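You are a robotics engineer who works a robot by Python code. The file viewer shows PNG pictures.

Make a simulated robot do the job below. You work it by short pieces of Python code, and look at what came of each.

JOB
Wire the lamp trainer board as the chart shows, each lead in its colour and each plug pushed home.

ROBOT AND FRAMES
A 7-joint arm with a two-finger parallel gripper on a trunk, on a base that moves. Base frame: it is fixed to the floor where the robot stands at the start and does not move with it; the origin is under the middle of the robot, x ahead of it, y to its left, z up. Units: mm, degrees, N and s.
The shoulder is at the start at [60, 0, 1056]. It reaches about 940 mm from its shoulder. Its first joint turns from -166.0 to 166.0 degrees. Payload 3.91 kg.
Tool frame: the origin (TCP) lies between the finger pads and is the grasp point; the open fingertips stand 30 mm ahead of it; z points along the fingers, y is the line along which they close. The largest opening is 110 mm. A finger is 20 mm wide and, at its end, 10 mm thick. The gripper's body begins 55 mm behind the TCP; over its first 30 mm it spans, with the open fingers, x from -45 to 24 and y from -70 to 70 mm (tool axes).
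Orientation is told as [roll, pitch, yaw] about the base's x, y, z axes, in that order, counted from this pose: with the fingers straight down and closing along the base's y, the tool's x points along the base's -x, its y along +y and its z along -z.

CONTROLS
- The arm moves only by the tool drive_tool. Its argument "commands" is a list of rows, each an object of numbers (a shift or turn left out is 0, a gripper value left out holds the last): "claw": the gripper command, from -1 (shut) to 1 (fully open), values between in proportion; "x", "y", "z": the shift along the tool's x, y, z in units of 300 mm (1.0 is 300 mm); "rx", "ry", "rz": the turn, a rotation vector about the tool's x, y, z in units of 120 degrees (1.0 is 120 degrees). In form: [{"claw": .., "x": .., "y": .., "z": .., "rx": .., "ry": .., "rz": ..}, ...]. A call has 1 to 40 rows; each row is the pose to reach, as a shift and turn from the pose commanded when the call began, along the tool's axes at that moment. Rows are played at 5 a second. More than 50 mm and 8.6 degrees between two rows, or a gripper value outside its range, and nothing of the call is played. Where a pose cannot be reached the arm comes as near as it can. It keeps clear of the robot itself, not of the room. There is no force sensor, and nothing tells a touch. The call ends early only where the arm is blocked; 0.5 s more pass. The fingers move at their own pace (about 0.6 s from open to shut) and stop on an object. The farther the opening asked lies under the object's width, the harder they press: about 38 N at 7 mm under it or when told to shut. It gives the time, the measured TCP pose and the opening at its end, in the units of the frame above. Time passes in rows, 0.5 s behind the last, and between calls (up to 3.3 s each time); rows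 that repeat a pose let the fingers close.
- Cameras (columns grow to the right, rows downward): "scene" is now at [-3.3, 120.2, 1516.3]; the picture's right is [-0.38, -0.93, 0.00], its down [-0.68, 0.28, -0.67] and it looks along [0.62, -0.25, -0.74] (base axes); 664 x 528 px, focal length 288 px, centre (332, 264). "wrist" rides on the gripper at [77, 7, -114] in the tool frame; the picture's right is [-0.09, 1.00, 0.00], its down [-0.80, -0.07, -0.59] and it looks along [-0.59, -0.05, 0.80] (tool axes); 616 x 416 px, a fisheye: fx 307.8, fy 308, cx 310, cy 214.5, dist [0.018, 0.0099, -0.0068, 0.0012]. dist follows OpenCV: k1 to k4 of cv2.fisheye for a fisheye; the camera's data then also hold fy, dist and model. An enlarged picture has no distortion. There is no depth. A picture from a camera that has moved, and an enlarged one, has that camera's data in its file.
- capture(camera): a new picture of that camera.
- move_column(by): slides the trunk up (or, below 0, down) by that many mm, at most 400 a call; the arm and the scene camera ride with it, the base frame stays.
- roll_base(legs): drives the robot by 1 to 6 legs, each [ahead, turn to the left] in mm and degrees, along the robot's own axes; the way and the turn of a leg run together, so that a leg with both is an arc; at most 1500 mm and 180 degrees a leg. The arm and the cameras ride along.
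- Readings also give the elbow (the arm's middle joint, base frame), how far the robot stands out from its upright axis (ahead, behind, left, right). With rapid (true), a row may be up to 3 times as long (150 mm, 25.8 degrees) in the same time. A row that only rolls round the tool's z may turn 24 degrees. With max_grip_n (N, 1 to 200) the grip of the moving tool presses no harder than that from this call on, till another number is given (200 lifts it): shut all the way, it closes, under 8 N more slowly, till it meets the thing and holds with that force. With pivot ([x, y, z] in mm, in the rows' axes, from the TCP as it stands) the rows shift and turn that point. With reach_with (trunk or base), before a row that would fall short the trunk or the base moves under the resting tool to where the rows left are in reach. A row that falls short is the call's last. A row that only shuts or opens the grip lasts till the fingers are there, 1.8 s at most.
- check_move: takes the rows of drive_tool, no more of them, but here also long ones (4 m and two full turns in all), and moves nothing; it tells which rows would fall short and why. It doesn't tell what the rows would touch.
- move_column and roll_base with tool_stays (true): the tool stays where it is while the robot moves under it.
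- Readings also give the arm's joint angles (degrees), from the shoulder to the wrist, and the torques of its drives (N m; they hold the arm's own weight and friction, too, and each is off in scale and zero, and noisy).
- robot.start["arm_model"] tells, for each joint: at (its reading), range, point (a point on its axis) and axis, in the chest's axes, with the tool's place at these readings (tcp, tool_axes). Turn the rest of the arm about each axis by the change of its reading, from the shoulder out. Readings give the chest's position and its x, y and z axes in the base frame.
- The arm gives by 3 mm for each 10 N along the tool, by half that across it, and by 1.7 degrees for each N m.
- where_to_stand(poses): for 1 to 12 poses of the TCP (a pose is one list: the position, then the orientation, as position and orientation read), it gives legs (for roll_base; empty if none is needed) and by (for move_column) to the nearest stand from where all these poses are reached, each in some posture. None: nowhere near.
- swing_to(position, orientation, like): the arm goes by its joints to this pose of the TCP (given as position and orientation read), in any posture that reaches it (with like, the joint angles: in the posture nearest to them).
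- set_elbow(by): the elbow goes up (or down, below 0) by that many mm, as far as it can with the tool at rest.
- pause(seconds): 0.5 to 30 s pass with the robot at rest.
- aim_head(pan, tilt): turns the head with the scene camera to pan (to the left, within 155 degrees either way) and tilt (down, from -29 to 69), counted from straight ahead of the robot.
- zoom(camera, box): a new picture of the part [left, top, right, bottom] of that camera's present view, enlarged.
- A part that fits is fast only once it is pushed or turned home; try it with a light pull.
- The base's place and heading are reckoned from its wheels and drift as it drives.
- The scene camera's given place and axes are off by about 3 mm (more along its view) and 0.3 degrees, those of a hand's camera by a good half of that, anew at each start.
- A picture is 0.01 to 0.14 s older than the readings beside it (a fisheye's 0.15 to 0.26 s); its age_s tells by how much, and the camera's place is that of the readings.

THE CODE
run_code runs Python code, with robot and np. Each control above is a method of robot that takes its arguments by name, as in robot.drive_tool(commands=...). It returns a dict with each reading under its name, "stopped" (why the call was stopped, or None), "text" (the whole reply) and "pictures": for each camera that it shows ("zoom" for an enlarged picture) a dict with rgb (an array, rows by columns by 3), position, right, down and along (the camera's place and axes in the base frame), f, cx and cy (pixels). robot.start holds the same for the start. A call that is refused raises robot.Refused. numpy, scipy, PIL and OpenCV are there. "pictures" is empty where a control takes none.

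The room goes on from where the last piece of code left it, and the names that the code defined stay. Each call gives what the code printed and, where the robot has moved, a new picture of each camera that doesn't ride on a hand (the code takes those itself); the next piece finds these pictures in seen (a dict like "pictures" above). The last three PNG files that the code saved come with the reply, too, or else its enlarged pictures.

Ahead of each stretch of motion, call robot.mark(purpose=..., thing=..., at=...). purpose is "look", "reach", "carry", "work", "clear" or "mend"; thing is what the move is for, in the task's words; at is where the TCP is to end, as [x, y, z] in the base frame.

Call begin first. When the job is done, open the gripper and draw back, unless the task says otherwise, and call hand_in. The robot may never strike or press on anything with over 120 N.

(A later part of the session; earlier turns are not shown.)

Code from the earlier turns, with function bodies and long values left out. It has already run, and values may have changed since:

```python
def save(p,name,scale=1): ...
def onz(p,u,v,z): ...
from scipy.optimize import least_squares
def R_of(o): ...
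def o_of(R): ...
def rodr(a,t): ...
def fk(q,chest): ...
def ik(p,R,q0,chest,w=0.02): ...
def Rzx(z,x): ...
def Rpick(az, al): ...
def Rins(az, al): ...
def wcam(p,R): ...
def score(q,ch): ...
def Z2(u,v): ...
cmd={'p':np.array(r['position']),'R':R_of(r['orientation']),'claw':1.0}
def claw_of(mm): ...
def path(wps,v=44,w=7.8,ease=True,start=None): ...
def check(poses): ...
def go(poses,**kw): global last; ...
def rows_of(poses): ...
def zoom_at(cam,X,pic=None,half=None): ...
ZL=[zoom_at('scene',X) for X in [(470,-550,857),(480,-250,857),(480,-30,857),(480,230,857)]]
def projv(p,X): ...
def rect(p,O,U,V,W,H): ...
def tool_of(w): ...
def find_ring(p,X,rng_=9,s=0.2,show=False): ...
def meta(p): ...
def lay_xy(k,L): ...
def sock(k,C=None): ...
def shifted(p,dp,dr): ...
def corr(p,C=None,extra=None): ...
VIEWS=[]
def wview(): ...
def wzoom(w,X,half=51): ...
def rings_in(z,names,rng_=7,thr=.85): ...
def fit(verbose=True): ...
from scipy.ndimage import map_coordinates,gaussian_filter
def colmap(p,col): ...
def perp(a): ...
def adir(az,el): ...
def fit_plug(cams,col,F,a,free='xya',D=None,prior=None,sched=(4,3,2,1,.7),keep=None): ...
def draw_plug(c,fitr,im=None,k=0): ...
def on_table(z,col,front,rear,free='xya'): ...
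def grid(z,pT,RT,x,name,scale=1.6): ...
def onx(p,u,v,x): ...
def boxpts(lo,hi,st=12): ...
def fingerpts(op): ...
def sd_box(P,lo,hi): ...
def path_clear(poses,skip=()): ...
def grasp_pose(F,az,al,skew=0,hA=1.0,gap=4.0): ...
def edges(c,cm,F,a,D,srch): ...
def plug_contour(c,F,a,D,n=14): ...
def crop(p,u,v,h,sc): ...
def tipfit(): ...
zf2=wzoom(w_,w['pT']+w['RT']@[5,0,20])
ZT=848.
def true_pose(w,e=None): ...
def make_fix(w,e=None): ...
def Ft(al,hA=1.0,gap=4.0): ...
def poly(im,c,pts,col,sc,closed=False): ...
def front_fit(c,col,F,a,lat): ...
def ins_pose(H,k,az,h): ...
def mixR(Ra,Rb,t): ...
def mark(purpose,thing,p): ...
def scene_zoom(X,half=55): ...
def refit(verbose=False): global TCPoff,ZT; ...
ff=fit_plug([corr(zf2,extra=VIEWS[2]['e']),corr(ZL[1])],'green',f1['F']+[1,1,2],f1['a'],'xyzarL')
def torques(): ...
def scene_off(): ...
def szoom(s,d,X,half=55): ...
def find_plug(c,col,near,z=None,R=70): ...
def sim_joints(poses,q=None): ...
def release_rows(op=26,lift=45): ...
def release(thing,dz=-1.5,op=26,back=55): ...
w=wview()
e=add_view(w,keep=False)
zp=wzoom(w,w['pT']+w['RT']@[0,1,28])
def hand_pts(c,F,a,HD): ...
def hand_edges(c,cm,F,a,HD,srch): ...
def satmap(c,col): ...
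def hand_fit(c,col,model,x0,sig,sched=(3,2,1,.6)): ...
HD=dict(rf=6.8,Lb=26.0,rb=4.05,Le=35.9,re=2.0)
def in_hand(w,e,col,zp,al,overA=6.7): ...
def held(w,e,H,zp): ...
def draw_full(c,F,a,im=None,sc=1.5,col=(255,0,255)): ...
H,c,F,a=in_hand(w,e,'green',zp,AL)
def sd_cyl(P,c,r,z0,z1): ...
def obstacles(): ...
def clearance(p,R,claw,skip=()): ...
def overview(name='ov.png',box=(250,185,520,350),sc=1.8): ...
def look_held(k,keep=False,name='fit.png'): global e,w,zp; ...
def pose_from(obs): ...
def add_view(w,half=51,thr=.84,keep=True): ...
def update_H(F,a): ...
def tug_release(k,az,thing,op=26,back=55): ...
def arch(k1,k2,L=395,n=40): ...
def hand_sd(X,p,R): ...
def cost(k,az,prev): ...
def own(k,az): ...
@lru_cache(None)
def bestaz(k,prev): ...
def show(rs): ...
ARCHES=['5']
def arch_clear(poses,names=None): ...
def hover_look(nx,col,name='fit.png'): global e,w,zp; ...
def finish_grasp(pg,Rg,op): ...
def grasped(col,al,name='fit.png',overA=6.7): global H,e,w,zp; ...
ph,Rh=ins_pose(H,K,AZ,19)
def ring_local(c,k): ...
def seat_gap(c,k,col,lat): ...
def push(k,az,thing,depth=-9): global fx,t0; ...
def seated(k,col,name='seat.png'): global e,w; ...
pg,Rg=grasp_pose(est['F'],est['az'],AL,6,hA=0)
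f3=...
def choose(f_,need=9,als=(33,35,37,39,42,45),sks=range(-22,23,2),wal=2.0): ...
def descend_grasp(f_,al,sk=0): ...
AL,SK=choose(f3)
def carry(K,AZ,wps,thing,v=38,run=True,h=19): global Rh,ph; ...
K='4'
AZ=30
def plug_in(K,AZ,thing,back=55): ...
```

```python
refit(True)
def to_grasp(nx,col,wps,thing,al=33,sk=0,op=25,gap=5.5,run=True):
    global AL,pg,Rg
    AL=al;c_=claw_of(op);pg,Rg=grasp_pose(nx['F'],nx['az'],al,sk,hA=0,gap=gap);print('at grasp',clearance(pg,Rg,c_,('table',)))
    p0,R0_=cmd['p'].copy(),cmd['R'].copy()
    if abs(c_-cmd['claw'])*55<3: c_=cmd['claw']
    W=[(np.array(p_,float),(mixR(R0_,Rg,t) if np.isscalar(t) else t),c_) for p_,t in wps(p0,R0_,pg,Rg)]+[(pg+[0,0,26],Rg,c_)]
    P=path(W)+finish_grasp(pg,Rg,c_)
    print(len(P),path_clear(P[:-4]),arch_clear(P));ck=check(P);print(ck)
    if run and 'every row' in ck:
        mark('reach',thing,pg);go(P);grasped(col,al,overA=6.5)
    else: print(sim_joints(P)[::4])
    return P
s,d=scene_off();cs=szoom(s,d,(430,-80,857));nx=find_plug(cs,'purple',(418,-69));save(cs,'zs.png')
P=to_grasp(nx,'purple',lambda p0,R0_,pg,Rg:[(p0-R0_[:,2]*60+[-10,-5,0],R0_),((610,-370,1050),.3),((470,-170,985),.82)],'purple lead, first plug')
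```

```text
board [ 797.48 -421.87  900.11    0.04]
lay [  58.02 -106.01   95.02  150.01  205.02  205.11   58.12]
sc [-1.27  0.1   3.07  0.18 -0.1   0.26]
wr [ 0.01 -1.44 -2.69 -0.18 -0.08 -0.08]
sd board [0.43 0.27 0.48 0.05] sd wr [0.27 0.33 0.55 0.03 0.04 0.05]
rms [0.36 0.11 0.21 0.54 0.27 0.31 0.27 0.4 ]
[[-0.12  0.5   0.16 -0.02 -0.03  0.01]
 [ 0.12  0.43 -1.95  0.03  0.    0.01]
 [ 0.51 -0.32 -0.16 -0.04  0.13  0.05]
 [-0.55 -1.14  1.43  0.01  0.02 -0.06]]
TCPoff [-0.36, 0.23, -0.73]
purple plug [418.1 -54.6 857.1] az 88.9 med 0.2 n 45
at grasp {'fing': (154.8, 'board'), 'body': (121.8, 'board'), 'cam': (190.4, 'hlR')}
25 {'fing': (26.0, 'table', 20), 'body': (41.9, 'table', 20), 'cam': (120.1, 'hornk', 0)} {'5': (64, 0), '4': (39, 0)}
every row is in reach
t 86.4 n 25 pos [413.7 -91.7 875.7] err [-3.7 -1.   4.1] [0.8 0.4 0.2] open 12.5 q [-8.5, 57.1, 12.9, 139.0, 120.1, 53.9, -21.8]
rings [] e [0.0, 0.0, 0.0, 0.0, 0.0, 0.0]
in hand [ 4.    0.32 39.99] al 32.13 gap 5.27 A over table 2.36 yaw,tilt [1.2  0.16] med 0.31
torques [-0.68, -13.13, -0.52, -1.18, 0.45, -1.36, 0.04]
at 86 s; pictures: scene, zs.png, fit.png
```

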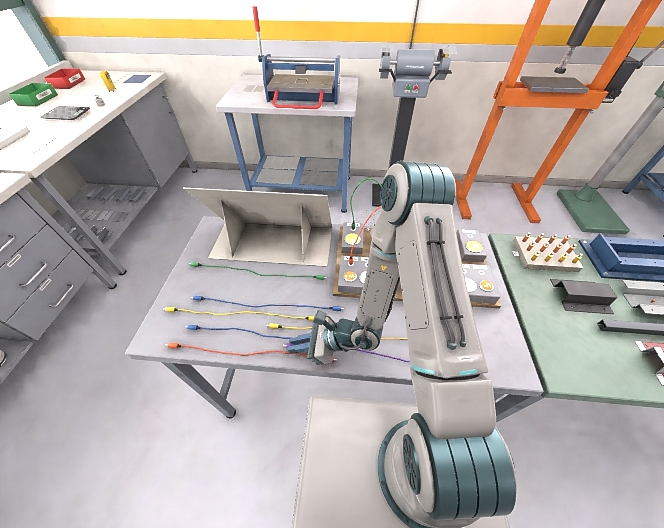

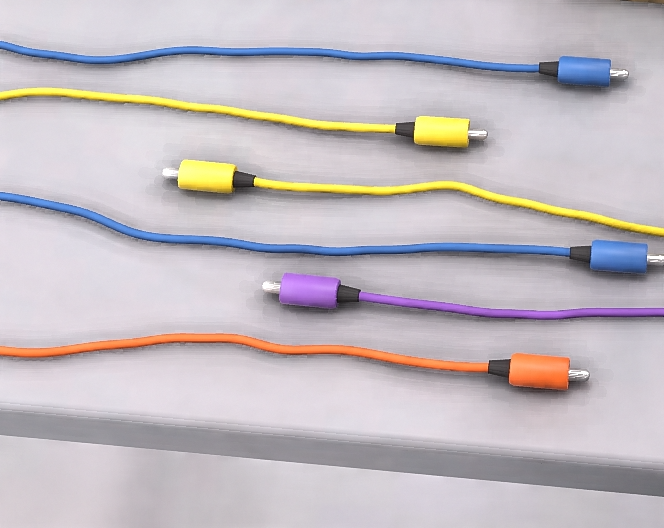

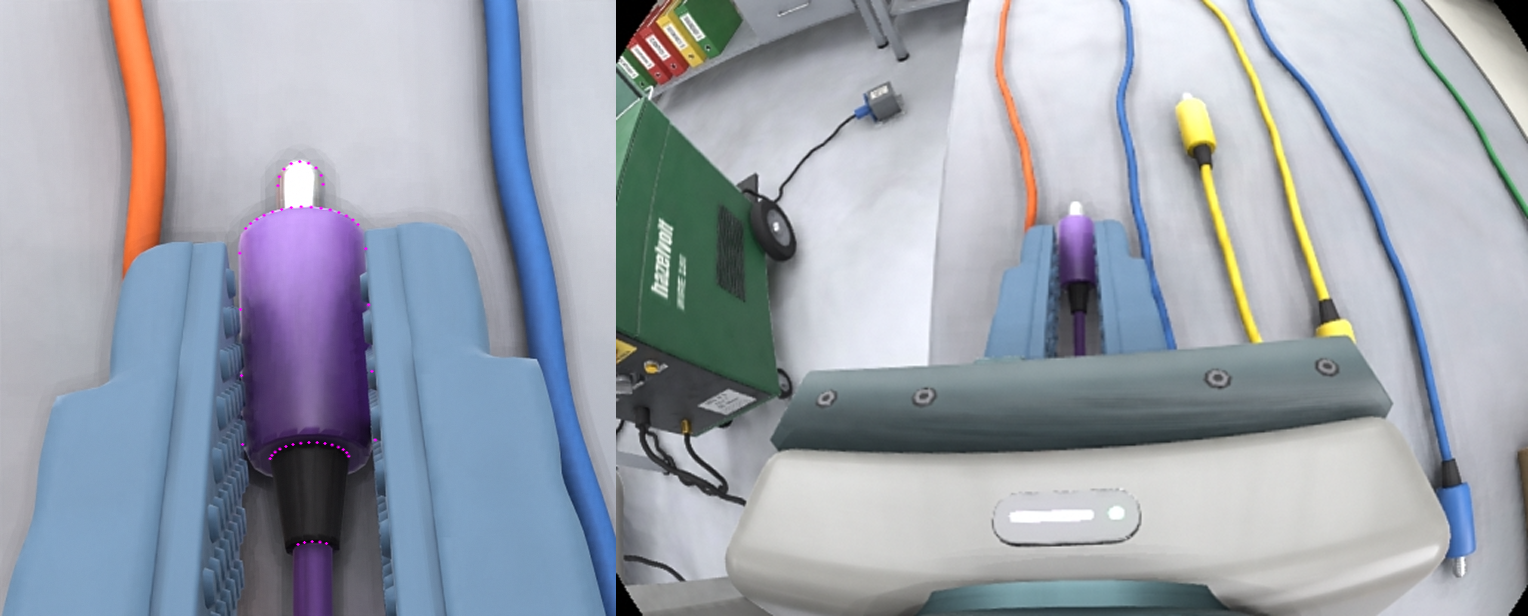

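```python
H,c,F,a=in_hand(w,e,'purple',zp,AL,4.7)
K='HORN';AZ=-28
F,a=carry(K,AZ,lambda ph,Rh:[((435,-125,950),.3),((555,-220,990),.8),((640,-360,985),1.0)],'purple lead, plug for horn')
```

```text
in hand [ 3.24  0.27 42.16] al 34.32 gap 6.24 A over table 2.36 yaw,tilt [ 1.4  -2.03] med 0.31
seat {'fing': (-0.2, 'hornc'), 'body': (47.5, 'hornk'), 'cam': (73.8, 'lens-161,95')}
20 {'fing': (13.3, 'hornc', 17), 'body': (61.7, 'table', 0), 'cam': (90.5, 'lens-161,95', 17)} {'5': (106, 18), '4': (72, 14)}
every row is in reach
t 90.9 n 20 pos [ 671.4 -408.4  955.7] err [-1.7  3.1 -0.1] [ 0.1  0.1 -0. ] open 12.4 q [-29.3, 41.0, -32.0, 121.6, 3.8, -5.9, 32.9]
rings ['DIPa', 'MAINa', 'HORN', 'MAINb', 'DIPb', 'TURNb', '3', '8'] e [0.92, 0.36, -1.67, -0.08, -0.05, -0.13]
slip along,side,yaw,pivot [-0.05  0.08 -0.85  0.9 ] med 0.53 axis [-0.02 -0.01 -1.  ]
F - socket [-0.98  4.58 19.42] tip [-1.17  4.53  9.42]
at 91 s; pictures: scene, fit.png, ov.png
```

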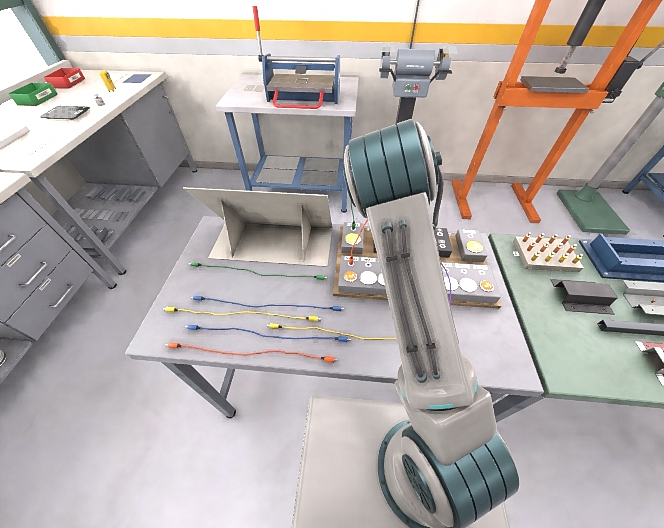

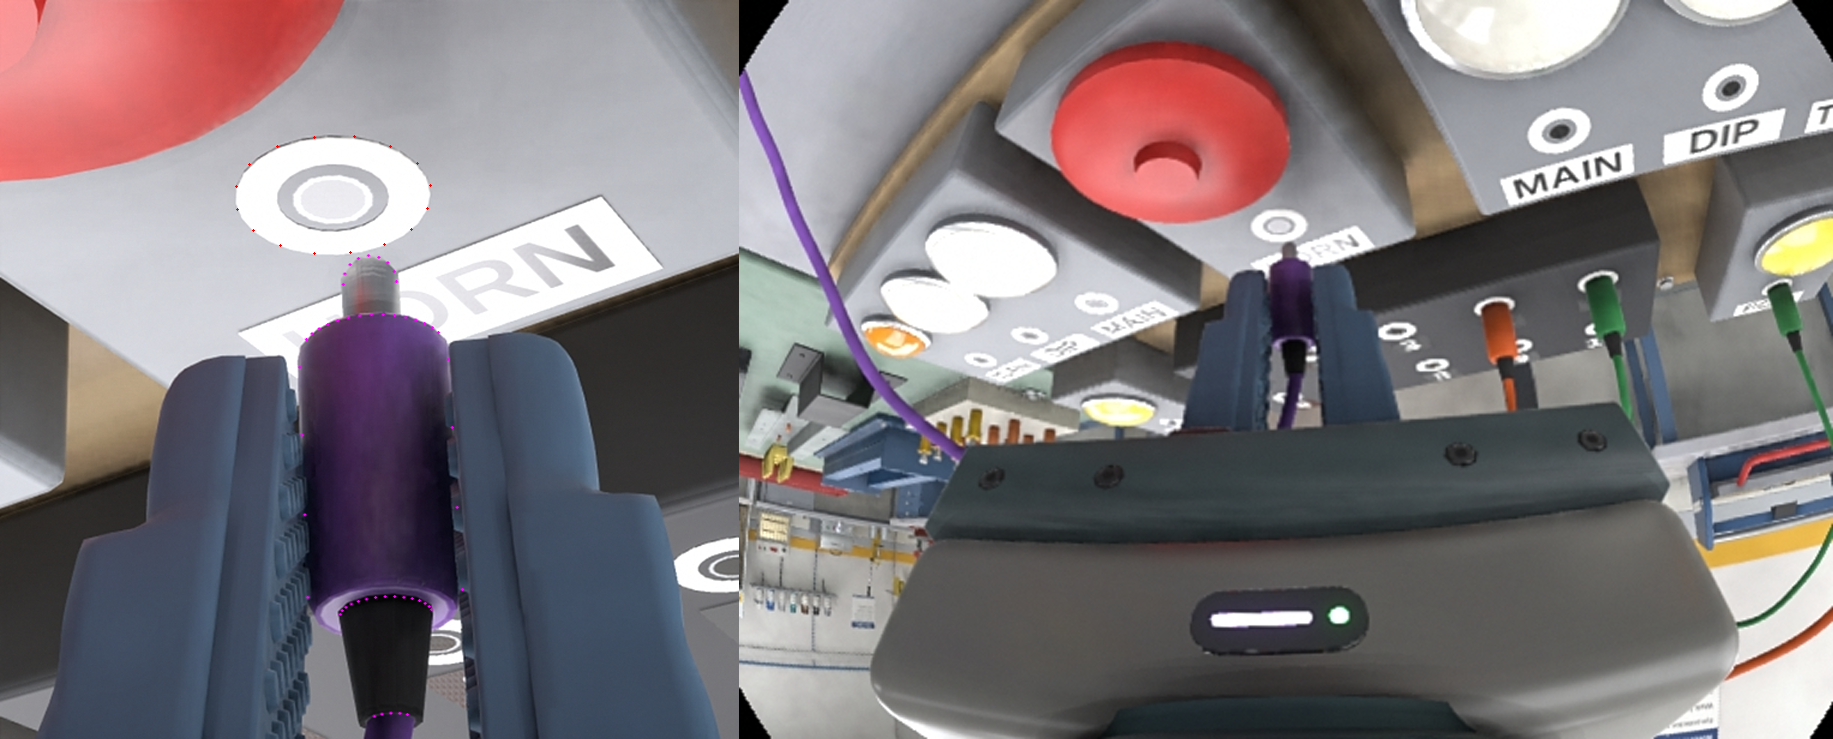

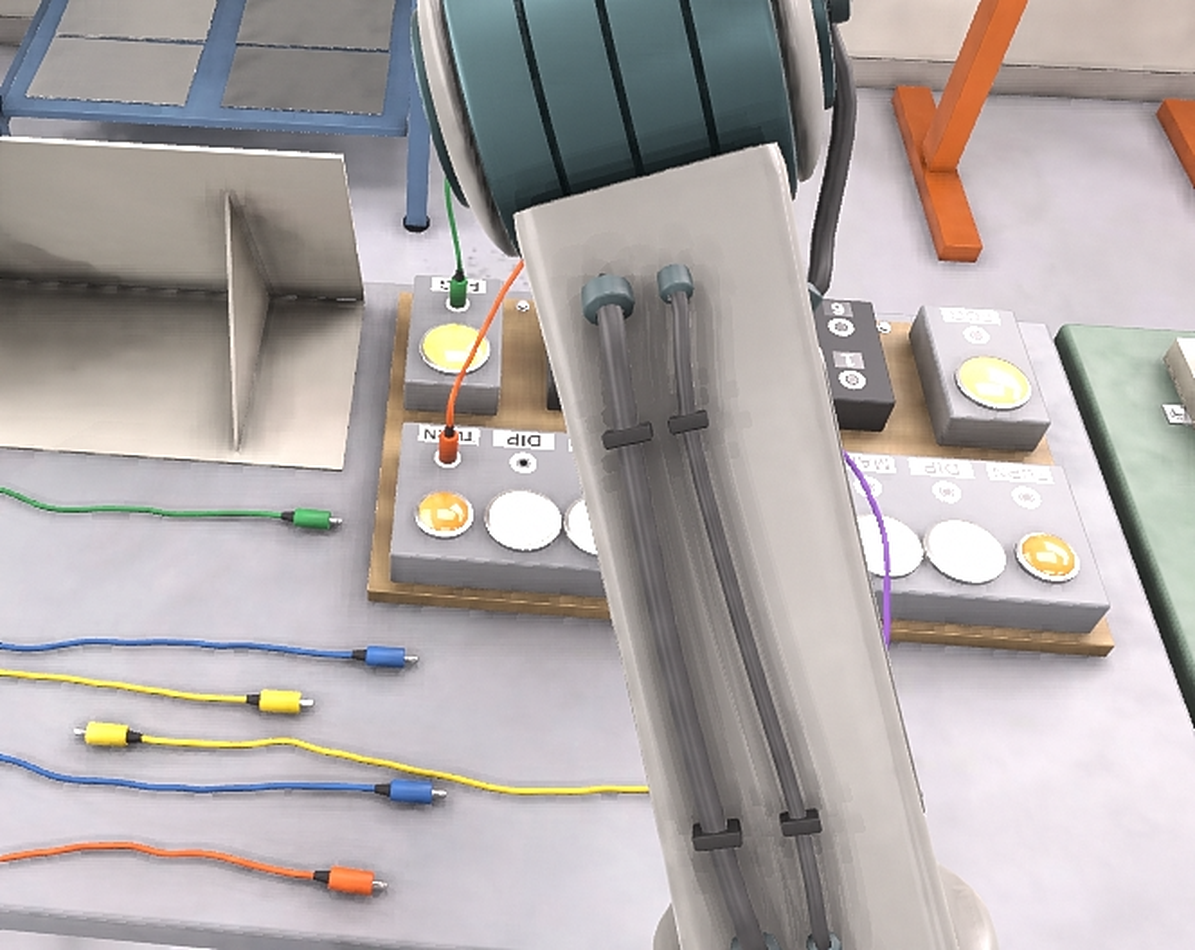

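```python
def set_al(al):
    a=H['a'];h=np.hypot(a[0],a[2]);H['a']=np.array([h*np.sin(np.radians(al)),a[1],h*np.cos(np.radians(al))])
set_al(33.3);AZ=-14
print(clearance(*ins_pose(H,K,AZ,0),claw_of(24),('horn',)))
fx=make_fix(w,e)
P=path([fx(*ins_pose(H,K,AZ,15))],w=6);P.append(P[-1]);go(P)
F,a=look_held(K)
```

```text
{'fing': (3.9, 'hornc'), 'body': (46.9, 'hornk'), 'cam': (88.4, 'hornc')}
cmd-true [ 0.75 -4.62 -0.33] [-0.03  0.11  0.13]
t 92.5 n 5 pos [ 671.6 -420.5  953.2] err [-1.1  1.   1.5] [ 0.2 -0.2  0.2] open 12.4 q [-11.7, 36.9, -17.4, 123.3, -11.5, -11.7, 26.0]
rings ['DIPa', 'MAINa', 'HORN', 'MAINb', 'DIPb', 'TURNb', '1'] e [1.1, 0.2, 0.34, 0.36, 0.19, -0.06]
slip along,side,yaw,pivot [-1.73 -0.38  5.16 -0.87] med 0.83 axis [ 0.04  0.09 -0.99]
F - socket [ 0.62 -2.17 18.39] tip [ 0.98 -1.23  8.44]
at 93 s; pictures: scene, fit.png
```

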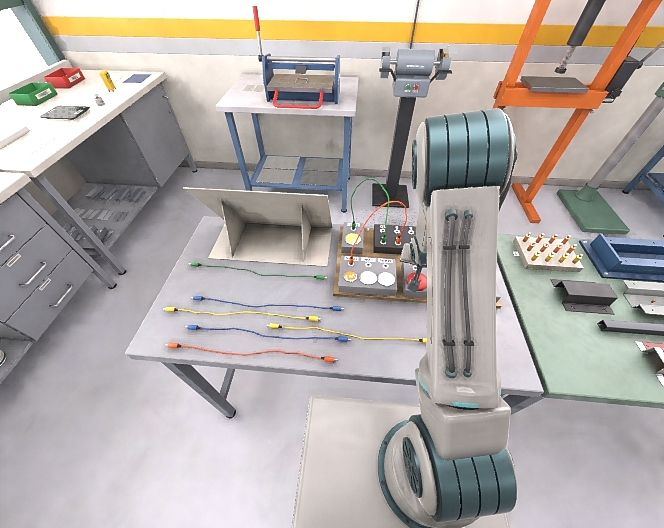

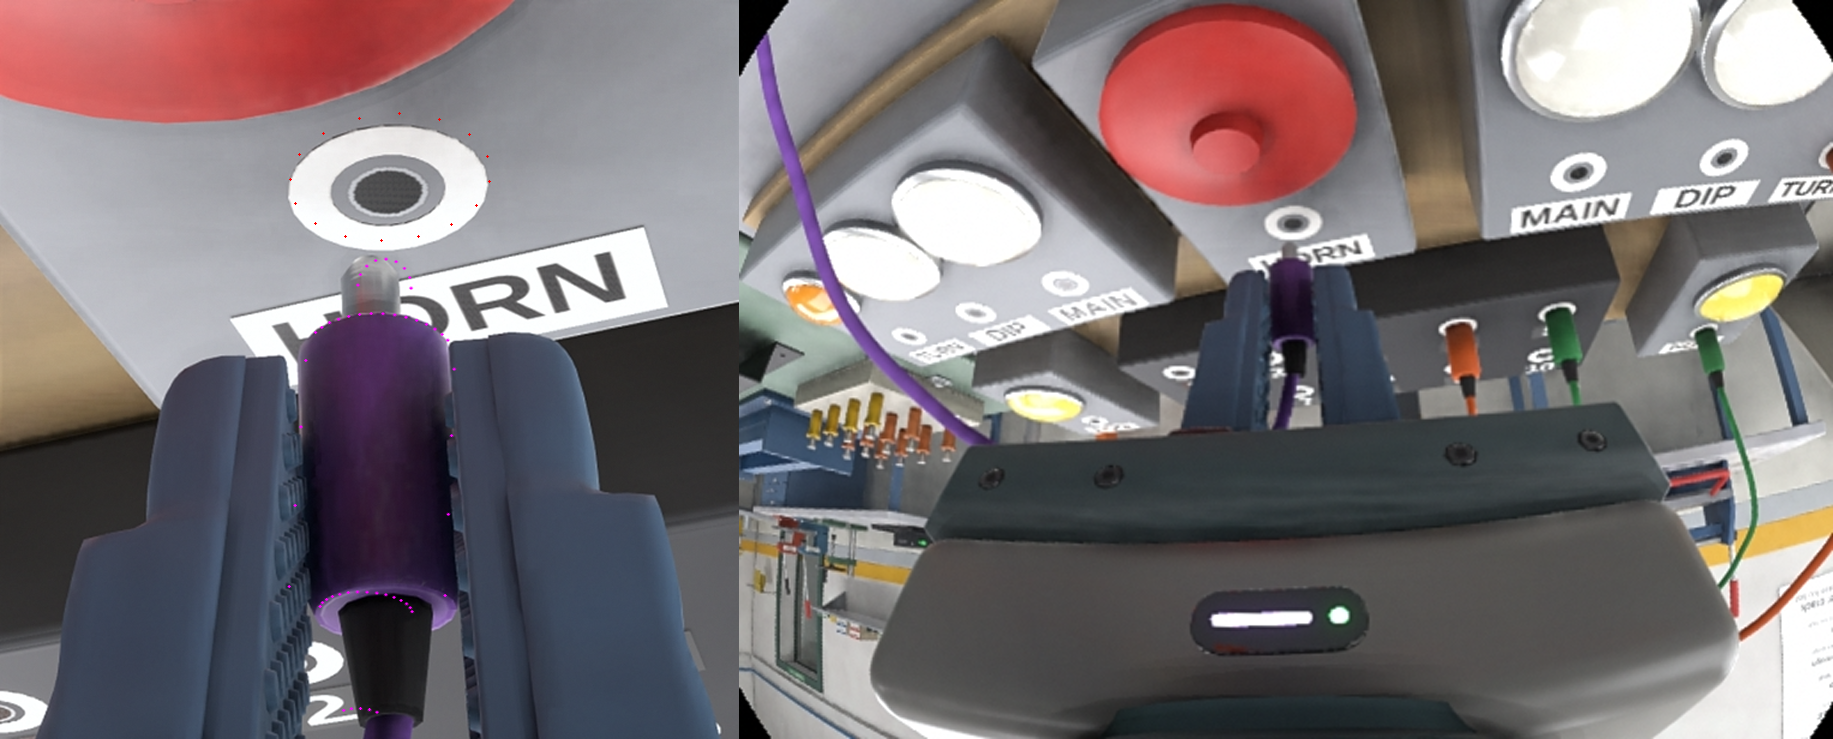

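```python
def hand_fit(c,col,model,x0,sig,sched=(3,2,1,.6)):
    cm=satmap(c,col);v=gaussian_filter(c['rgb'].astype('f4').max(2)/255,.8);vm=np.log(v+.04)*.5;x=np.array(x0,float)
    for srch in sched:
        t,n,ok=hand_edges(c,cm,*model(x),srch);t2,n2,ok2=hand_edges(c,vm,*model(x),srch)
        T=hand_pts(c,*model(x))[2];m=T>0;t[m],n[m],ok[m]=t2[m],n2[m],ok2[m]
        def f(y): return np.r_[(((np.array(projv(c,hand_pts(c,*model(y))[0])).T-t)*n).sum(1))[ok],(y-np.array(x0))/sig]
        s_=least_squares(f,x,loss='cauchy',f_scale=max(1,srch*2));x=s_.x
    return x,float(np.median(np.abs(s_.fun[:ok.sum()]))),(t,ok)
ff=fit_plug([corr(zf2,extra=VIEWS[2]['e']),corr(ZL[1])],'green',ff['F'],ff['a'],'xyzarL');cA=corr(zf2,extra=VIEWS[2]['e']);print(ff['F'],ZT)
lat=np.cross(ff['a'],[0,0,1.])
x,med,_=hand_fit(cA,'green',lambda x:(ff['F']+ff['a']*x[0]+lat*x[1],ff['a'],dict(rf=6.8,Lb=x[2],rb=x[3],Le=x[4],re=2.)),[0,0,26,4.1,35.8],np.array([5,5,5,5,5.]));print(np.round(x,2).tolist(),med)
last=robot.pause(seconds=.5);print(last['position'],last['joint angles'])
F,a=look_held(K)
```

```text
[ 573.1 -395.1  857. ] 850.1072477290274
[-0.03, -0.08, 25.75, 4.0, 35.8] 0.2394426416311507
[671.6, -420.1, 953.1] [-11.7, 36.9, -17.4, 123.3, -11.5, -11.7, 26.1]
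rings ['DIPa', 'MAINa', 'HORN', 'MAINb', 'DIPb', 'TURNb', '1'] e [0.76, 0.93, -0.69, -0.01, -0.01, 0.01]
slip along,side,yaw,pivot [-0.19  0.03  0.25  0.74] med 0.22 axis [-0.01  0.01 -1.  ]
F - socket [ 0.21 -2.11 17.23] tip [ 0.13 -2.    7.23]
at 93 s; pictures: scene, fit.png
```

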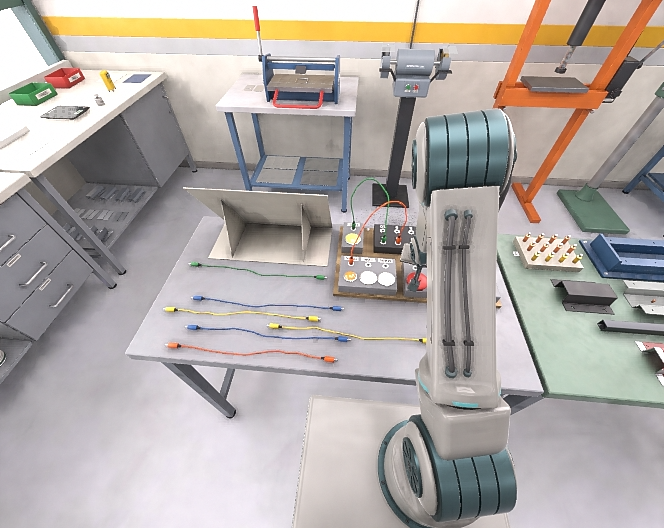

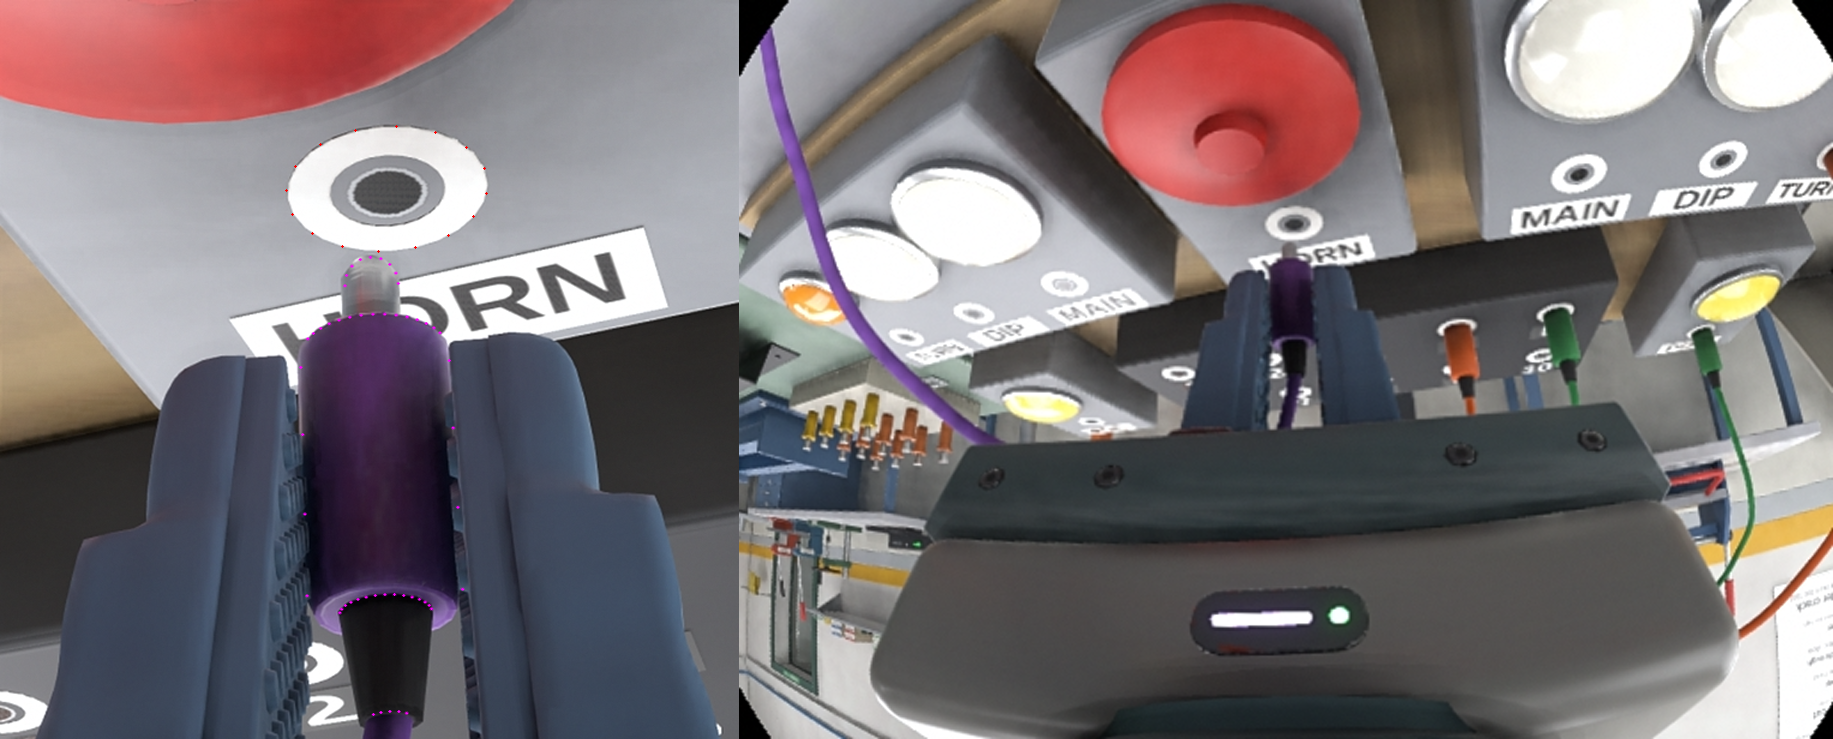

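```python
HD.update(Lb=25.9,Le=35.9)
update_H(F,a)
def plug_in(K,AZ,thing,back=55,op=26):
    F,g_=push(K,AZ,thing)
    if abs(g_)<.6 and F[2]-sock(K)[2]<1.6:
        tug_release(K,AZ,thing,back=back,op=op);return seated(K,H['col'])
    print('NOT SEATED, holding')
plug_in(K,AZ,'purple lead, plug into horn',op=23);overview(box=(270,200,540,400))
```

```text
cmd-true [ 0.55 -2.16 -2.31] [-0.23  0.34 -0.1 ]
t 95.1 n 8 pos [ 673.4 -418.8  935.6] err [ 1.2  0.1 10.3] [ 0.1 -1.1 -0. ] open 12.4 q [-14.2, 40.6, -19.5, 123.3, -8.9, -16.0, 25.9]
torque change [ 0.1 10.7  1.6  6.1 -0.2  2.5 -0. ]
rings ['DIPa', 'MAINa', 'MAINb', 'DIPb'] e [0.34, 1.82, -0.97, 0.04, 0.0, 0.03]
slip along,side,yaw,pivot [-0.07 -0.01 -0.17  0.65] med 0.3 axis [ 0.01 -0.   -1.  ]
F - socket [ 1.36 -0.34 -0.68] tip [  1.41  -0.34 -10.68]
SEAT HORN gap -0.03 side -0.06 med 1.35 ring shift [-0.   0.1  0. ]
t 97.0 n 6 pos [ 641.5 -409.4  981.6] err [-1.3  1.2  0.1] [0.1 0.1 0. ] open 22.6 q [-17.7, 31.0, -22.0, 129.3, -8.3, -11.1, 24.3]
rings ['FOGb', 'DIPa', 'MAINa', 'MAINb', 'TURNb', '7'] e [1.21, 0.48, -0.99, -0.06, -0.07, 0.05]
SEAT HORN gap 0.1 side 0.09 med 0.56 ring shift [0.1 0.  0. ]
at 97 s; pictures: scene, fit.png, seat.png, ov.png
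```

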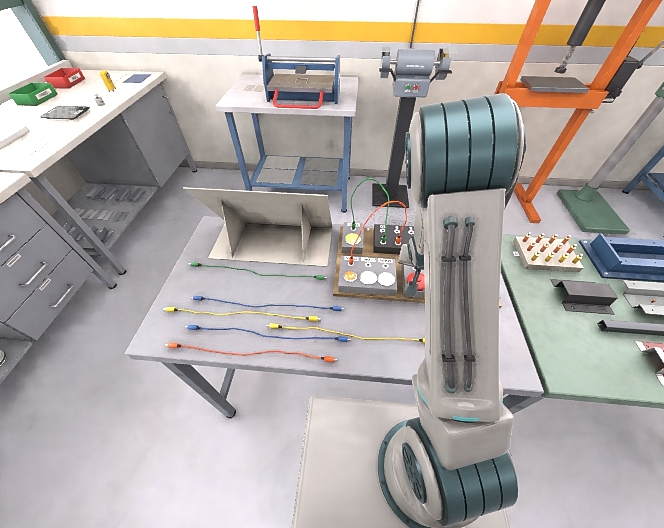

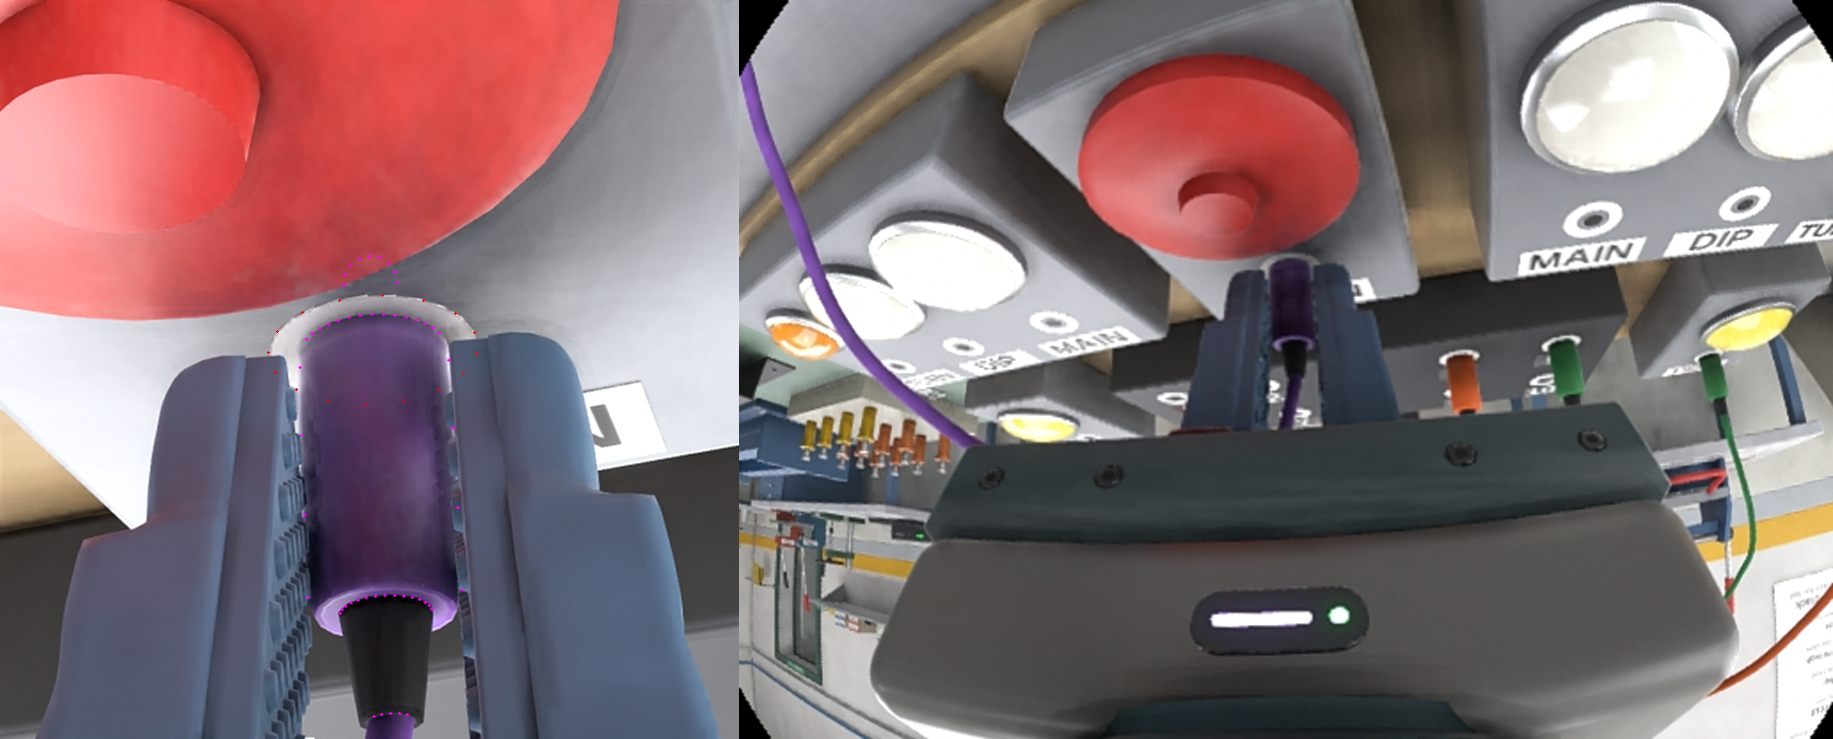

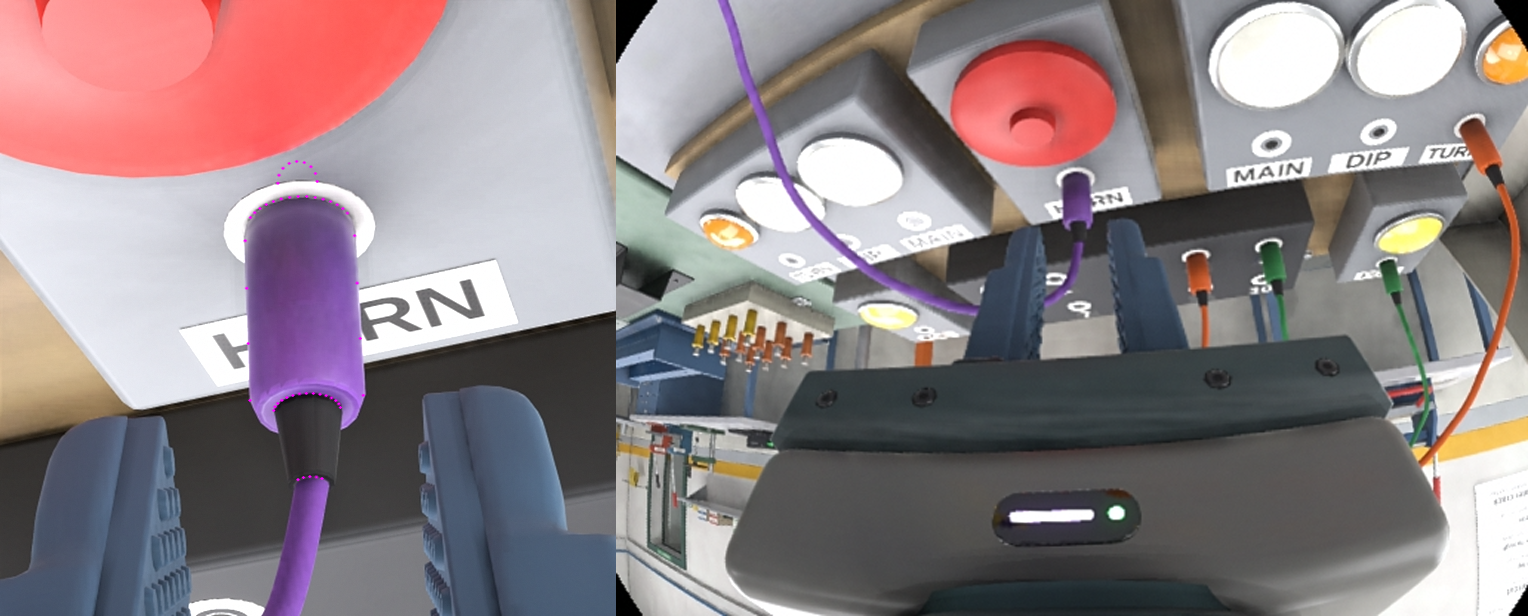

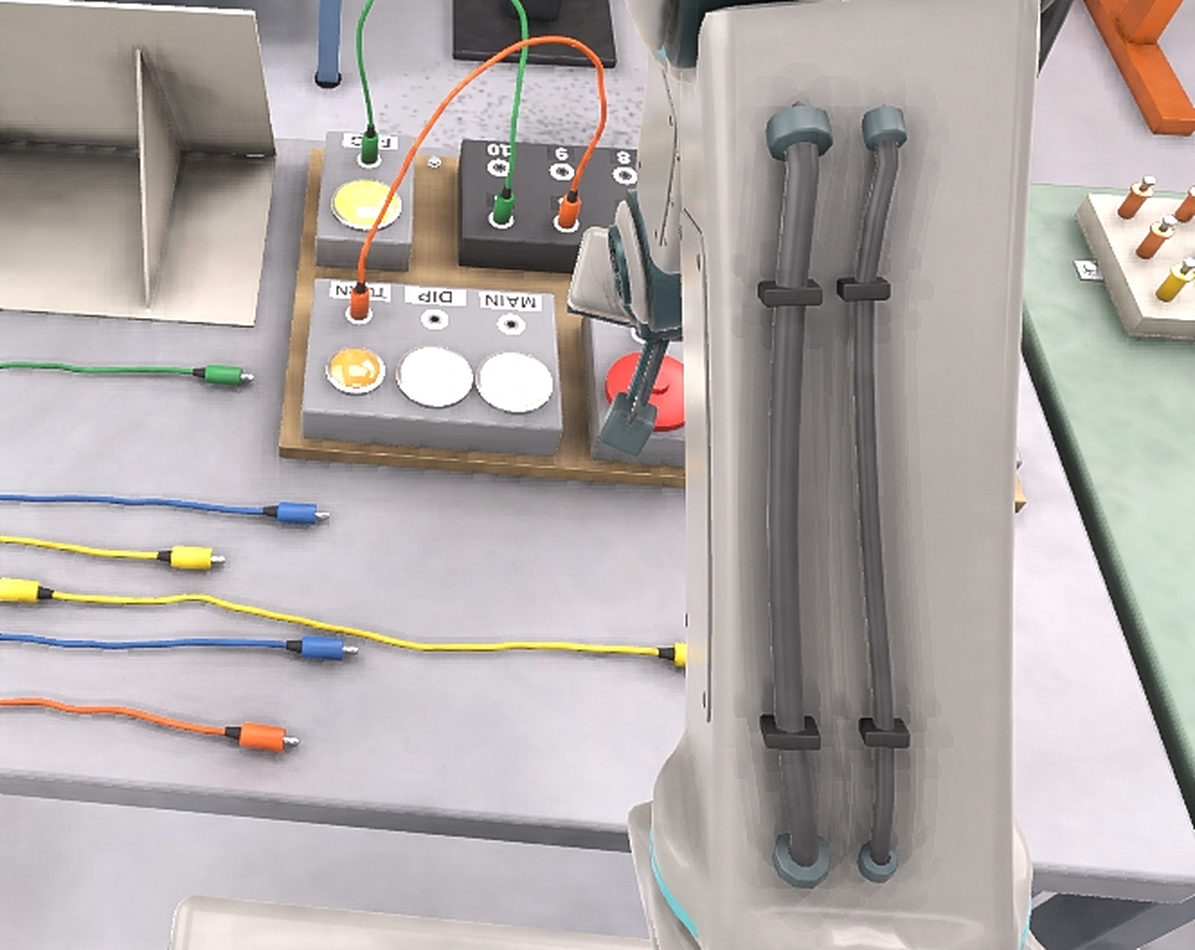

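```python
def to_hover(est,col,wps,thing,al=33,sk=0,h=80,op=26,run=True):
    global nx,f3,s,d,cs
    pg,Rg=grasp_pose(est['F'],est['az'],al,sk,hA=0,gap=5);c_=claw_of(op)
    if abs(c_-cmd['claw'])*55<3: c_=cmd['claw']
    p0,R0_=cmd['p'].copy(),cmd['R'].copy()
    P=path([(np.array(p_,float),(mixR(R0_,Rg,t) if np.isscalar(t) else t),c_) for p_,t in wps(p0,R0_,pg,Rg)]+[(pg+[0,0,h],Rg,c_)]);P.append(P[-1])
    print(len(P),path_clear(P),arch_clear(P));ck=check(P);print(ck)
    if run and 'every row' in ck:
        mark('reach',thing,pg);go(P)
        s,d=scene_off();cs=szoom(s,d,est['F']-adir(est['az'],0)*30);save(cs,'zs.png',1.3);nx=find_plug(cs,col,est['F'])
        if nx is None:
            w_=wview();nx=find_plug(corr(w_),col,est['F'],R=90)
        f3=hover_look(nx or dict(est,a=adir(est['az'],0)),col)
    else: print(sim_joints(P)[::4])
est=dict(F=np.array([405,-520,857.]),az=-160)
to_hover(est,'purple',lambda p0,R0_,pg,Rg:[(p0-R0_[:,2]*55+[0,0,5],.03),((540,-420,1075),.4),((455,-490,1020),.85)],'purple lead, second plug',op=27)
```

```text
16 {'fing': (51.0, 'hornk', 0), 'body': (88.5, 'hornc', 14), 'cam': (165.6, 'lens-161,95', 0)} {'5': (150, 0), '4': (119, 0)}
every row is in reach
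t 100.5 n 16 pos [ 436.6 -511.   958.2] err [-1.9 -3.2  3.5] [0.  0.2 0.2] open 27.6 q [0.0, 47.1, -12.3, 114.0, -19.4, 71.5, -17.9]
purple plug [ 401.9 -527.5  857.1] az -79.8 med 0.46 n 24
rings [] e [0.0, 0.0, 0.0, 0.0, 0.0, 0.0]
plug [ 401.2 -526.8  857.1] -85.1 0.26 19
at 101 s; pictures: scene, zs.png, fit.png
```

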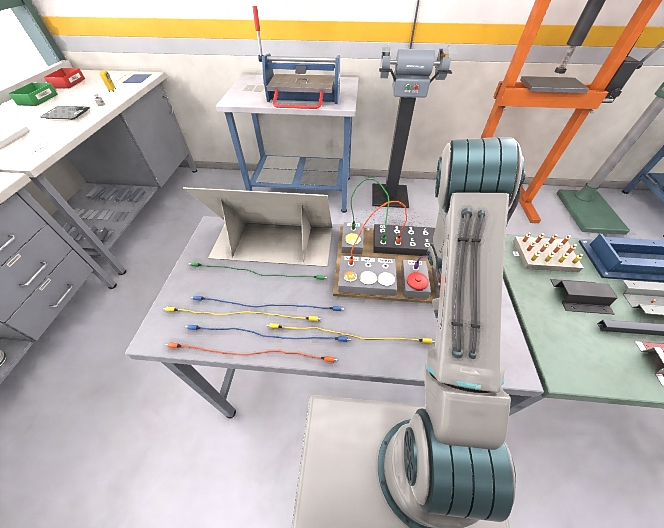

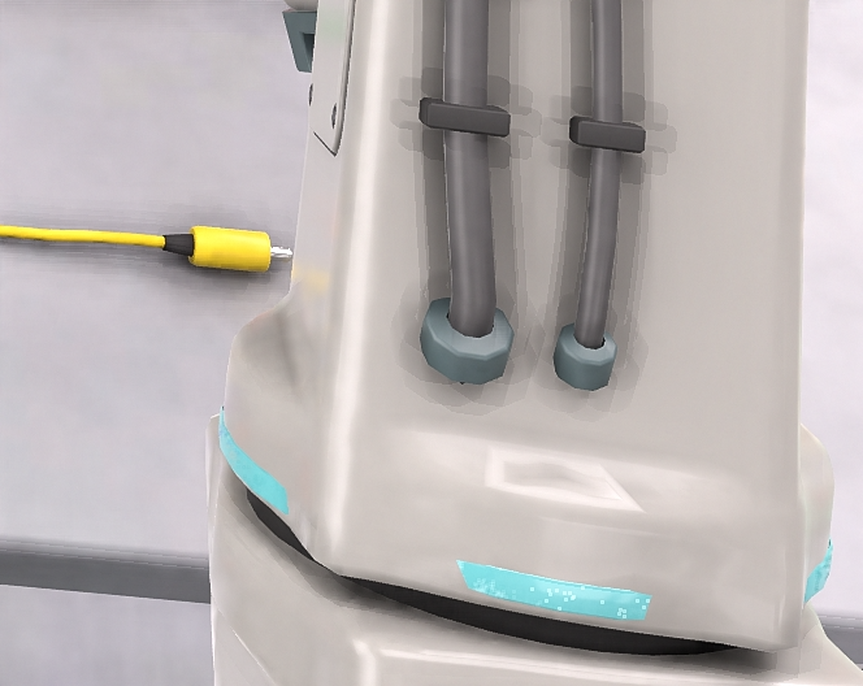

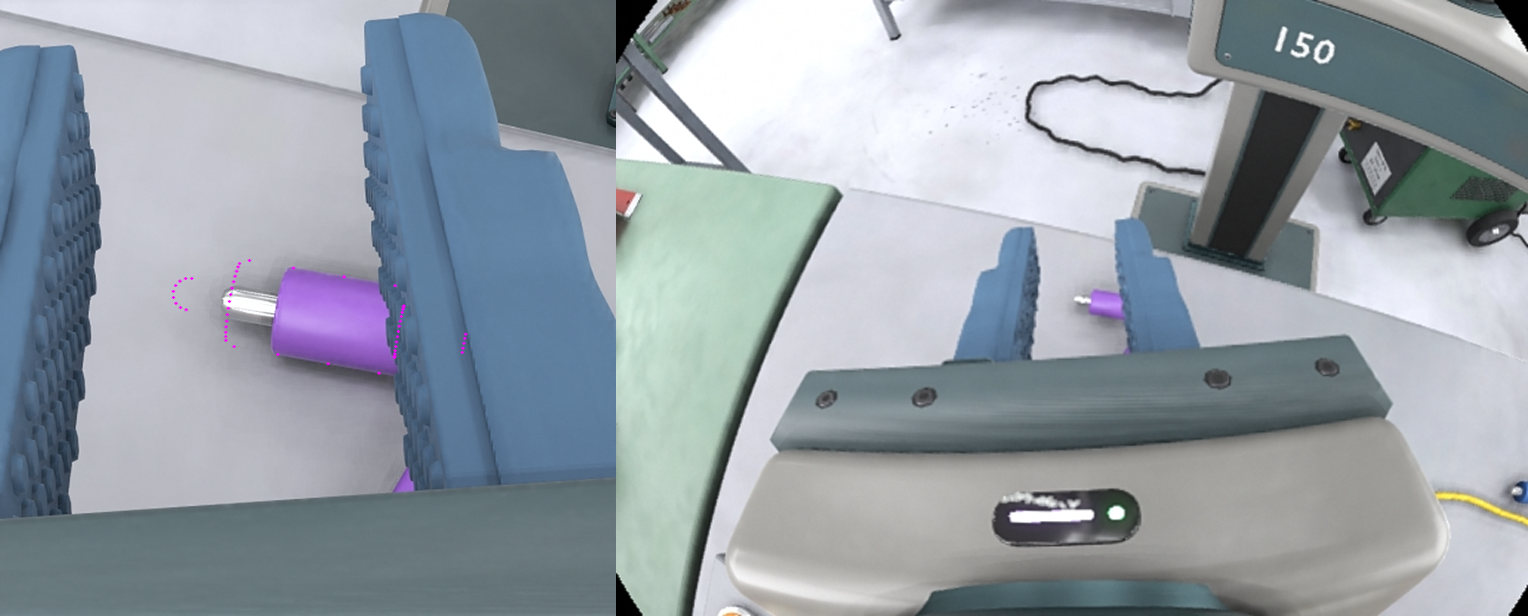

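```python
cw=corr(zp,extra=e);Fa=onz(cw,279,312,ZT+7);Fb=onz(cw,380,327,ZT+7);a_=(Fa-Fb)/np.linalg.norm(Fa-Fb)
f3=fit_plug([cw],'purple',Fa,a_,'xya',sched=(2,1,.7),keep=lambda c,t:t[:,0]<365);print(f3['F'],f3['az'],f3['med'],f3['n'])
to_hover(f3,'purple',lambda p0,R0_,pg,Rg:[((p0+pg)/2+[0,0,38],.7)],'purple lead, second plug',sk=-8,h=32,op=27)
```

```text
[ 400.6 -519.7  857.1] -85.32908870787303 0.25734127988486183 27
11 {'fing': (32.0, 'table', 9), 'body': (47.9, 'table', 9), 'cam': (175.2, 'table', 9)} {'5': (166, 0), '4': (141, 0)}
every row is in reach
t 102.9 n 11 pos [ 401.1 -486.2  907.7] err [ 0.8 -2.   0.9] [-0.2  0.2 -0. ] open 27.6 q [-29.0, 51.6, -16.3, 144.2, -78.7, 40.8, 13.5]
purple plug [ 401.2 -517.   857.1] az -84.6 med 0.37 n 41
rings [] e [0.0, 0.0, 0.0, 0.0, 0.0, 0.0]
plug [ 400.9 -516.6  857.1] -84.5 0.51 37
at 103 s; pictures: scene, zs.png, fit.png
```

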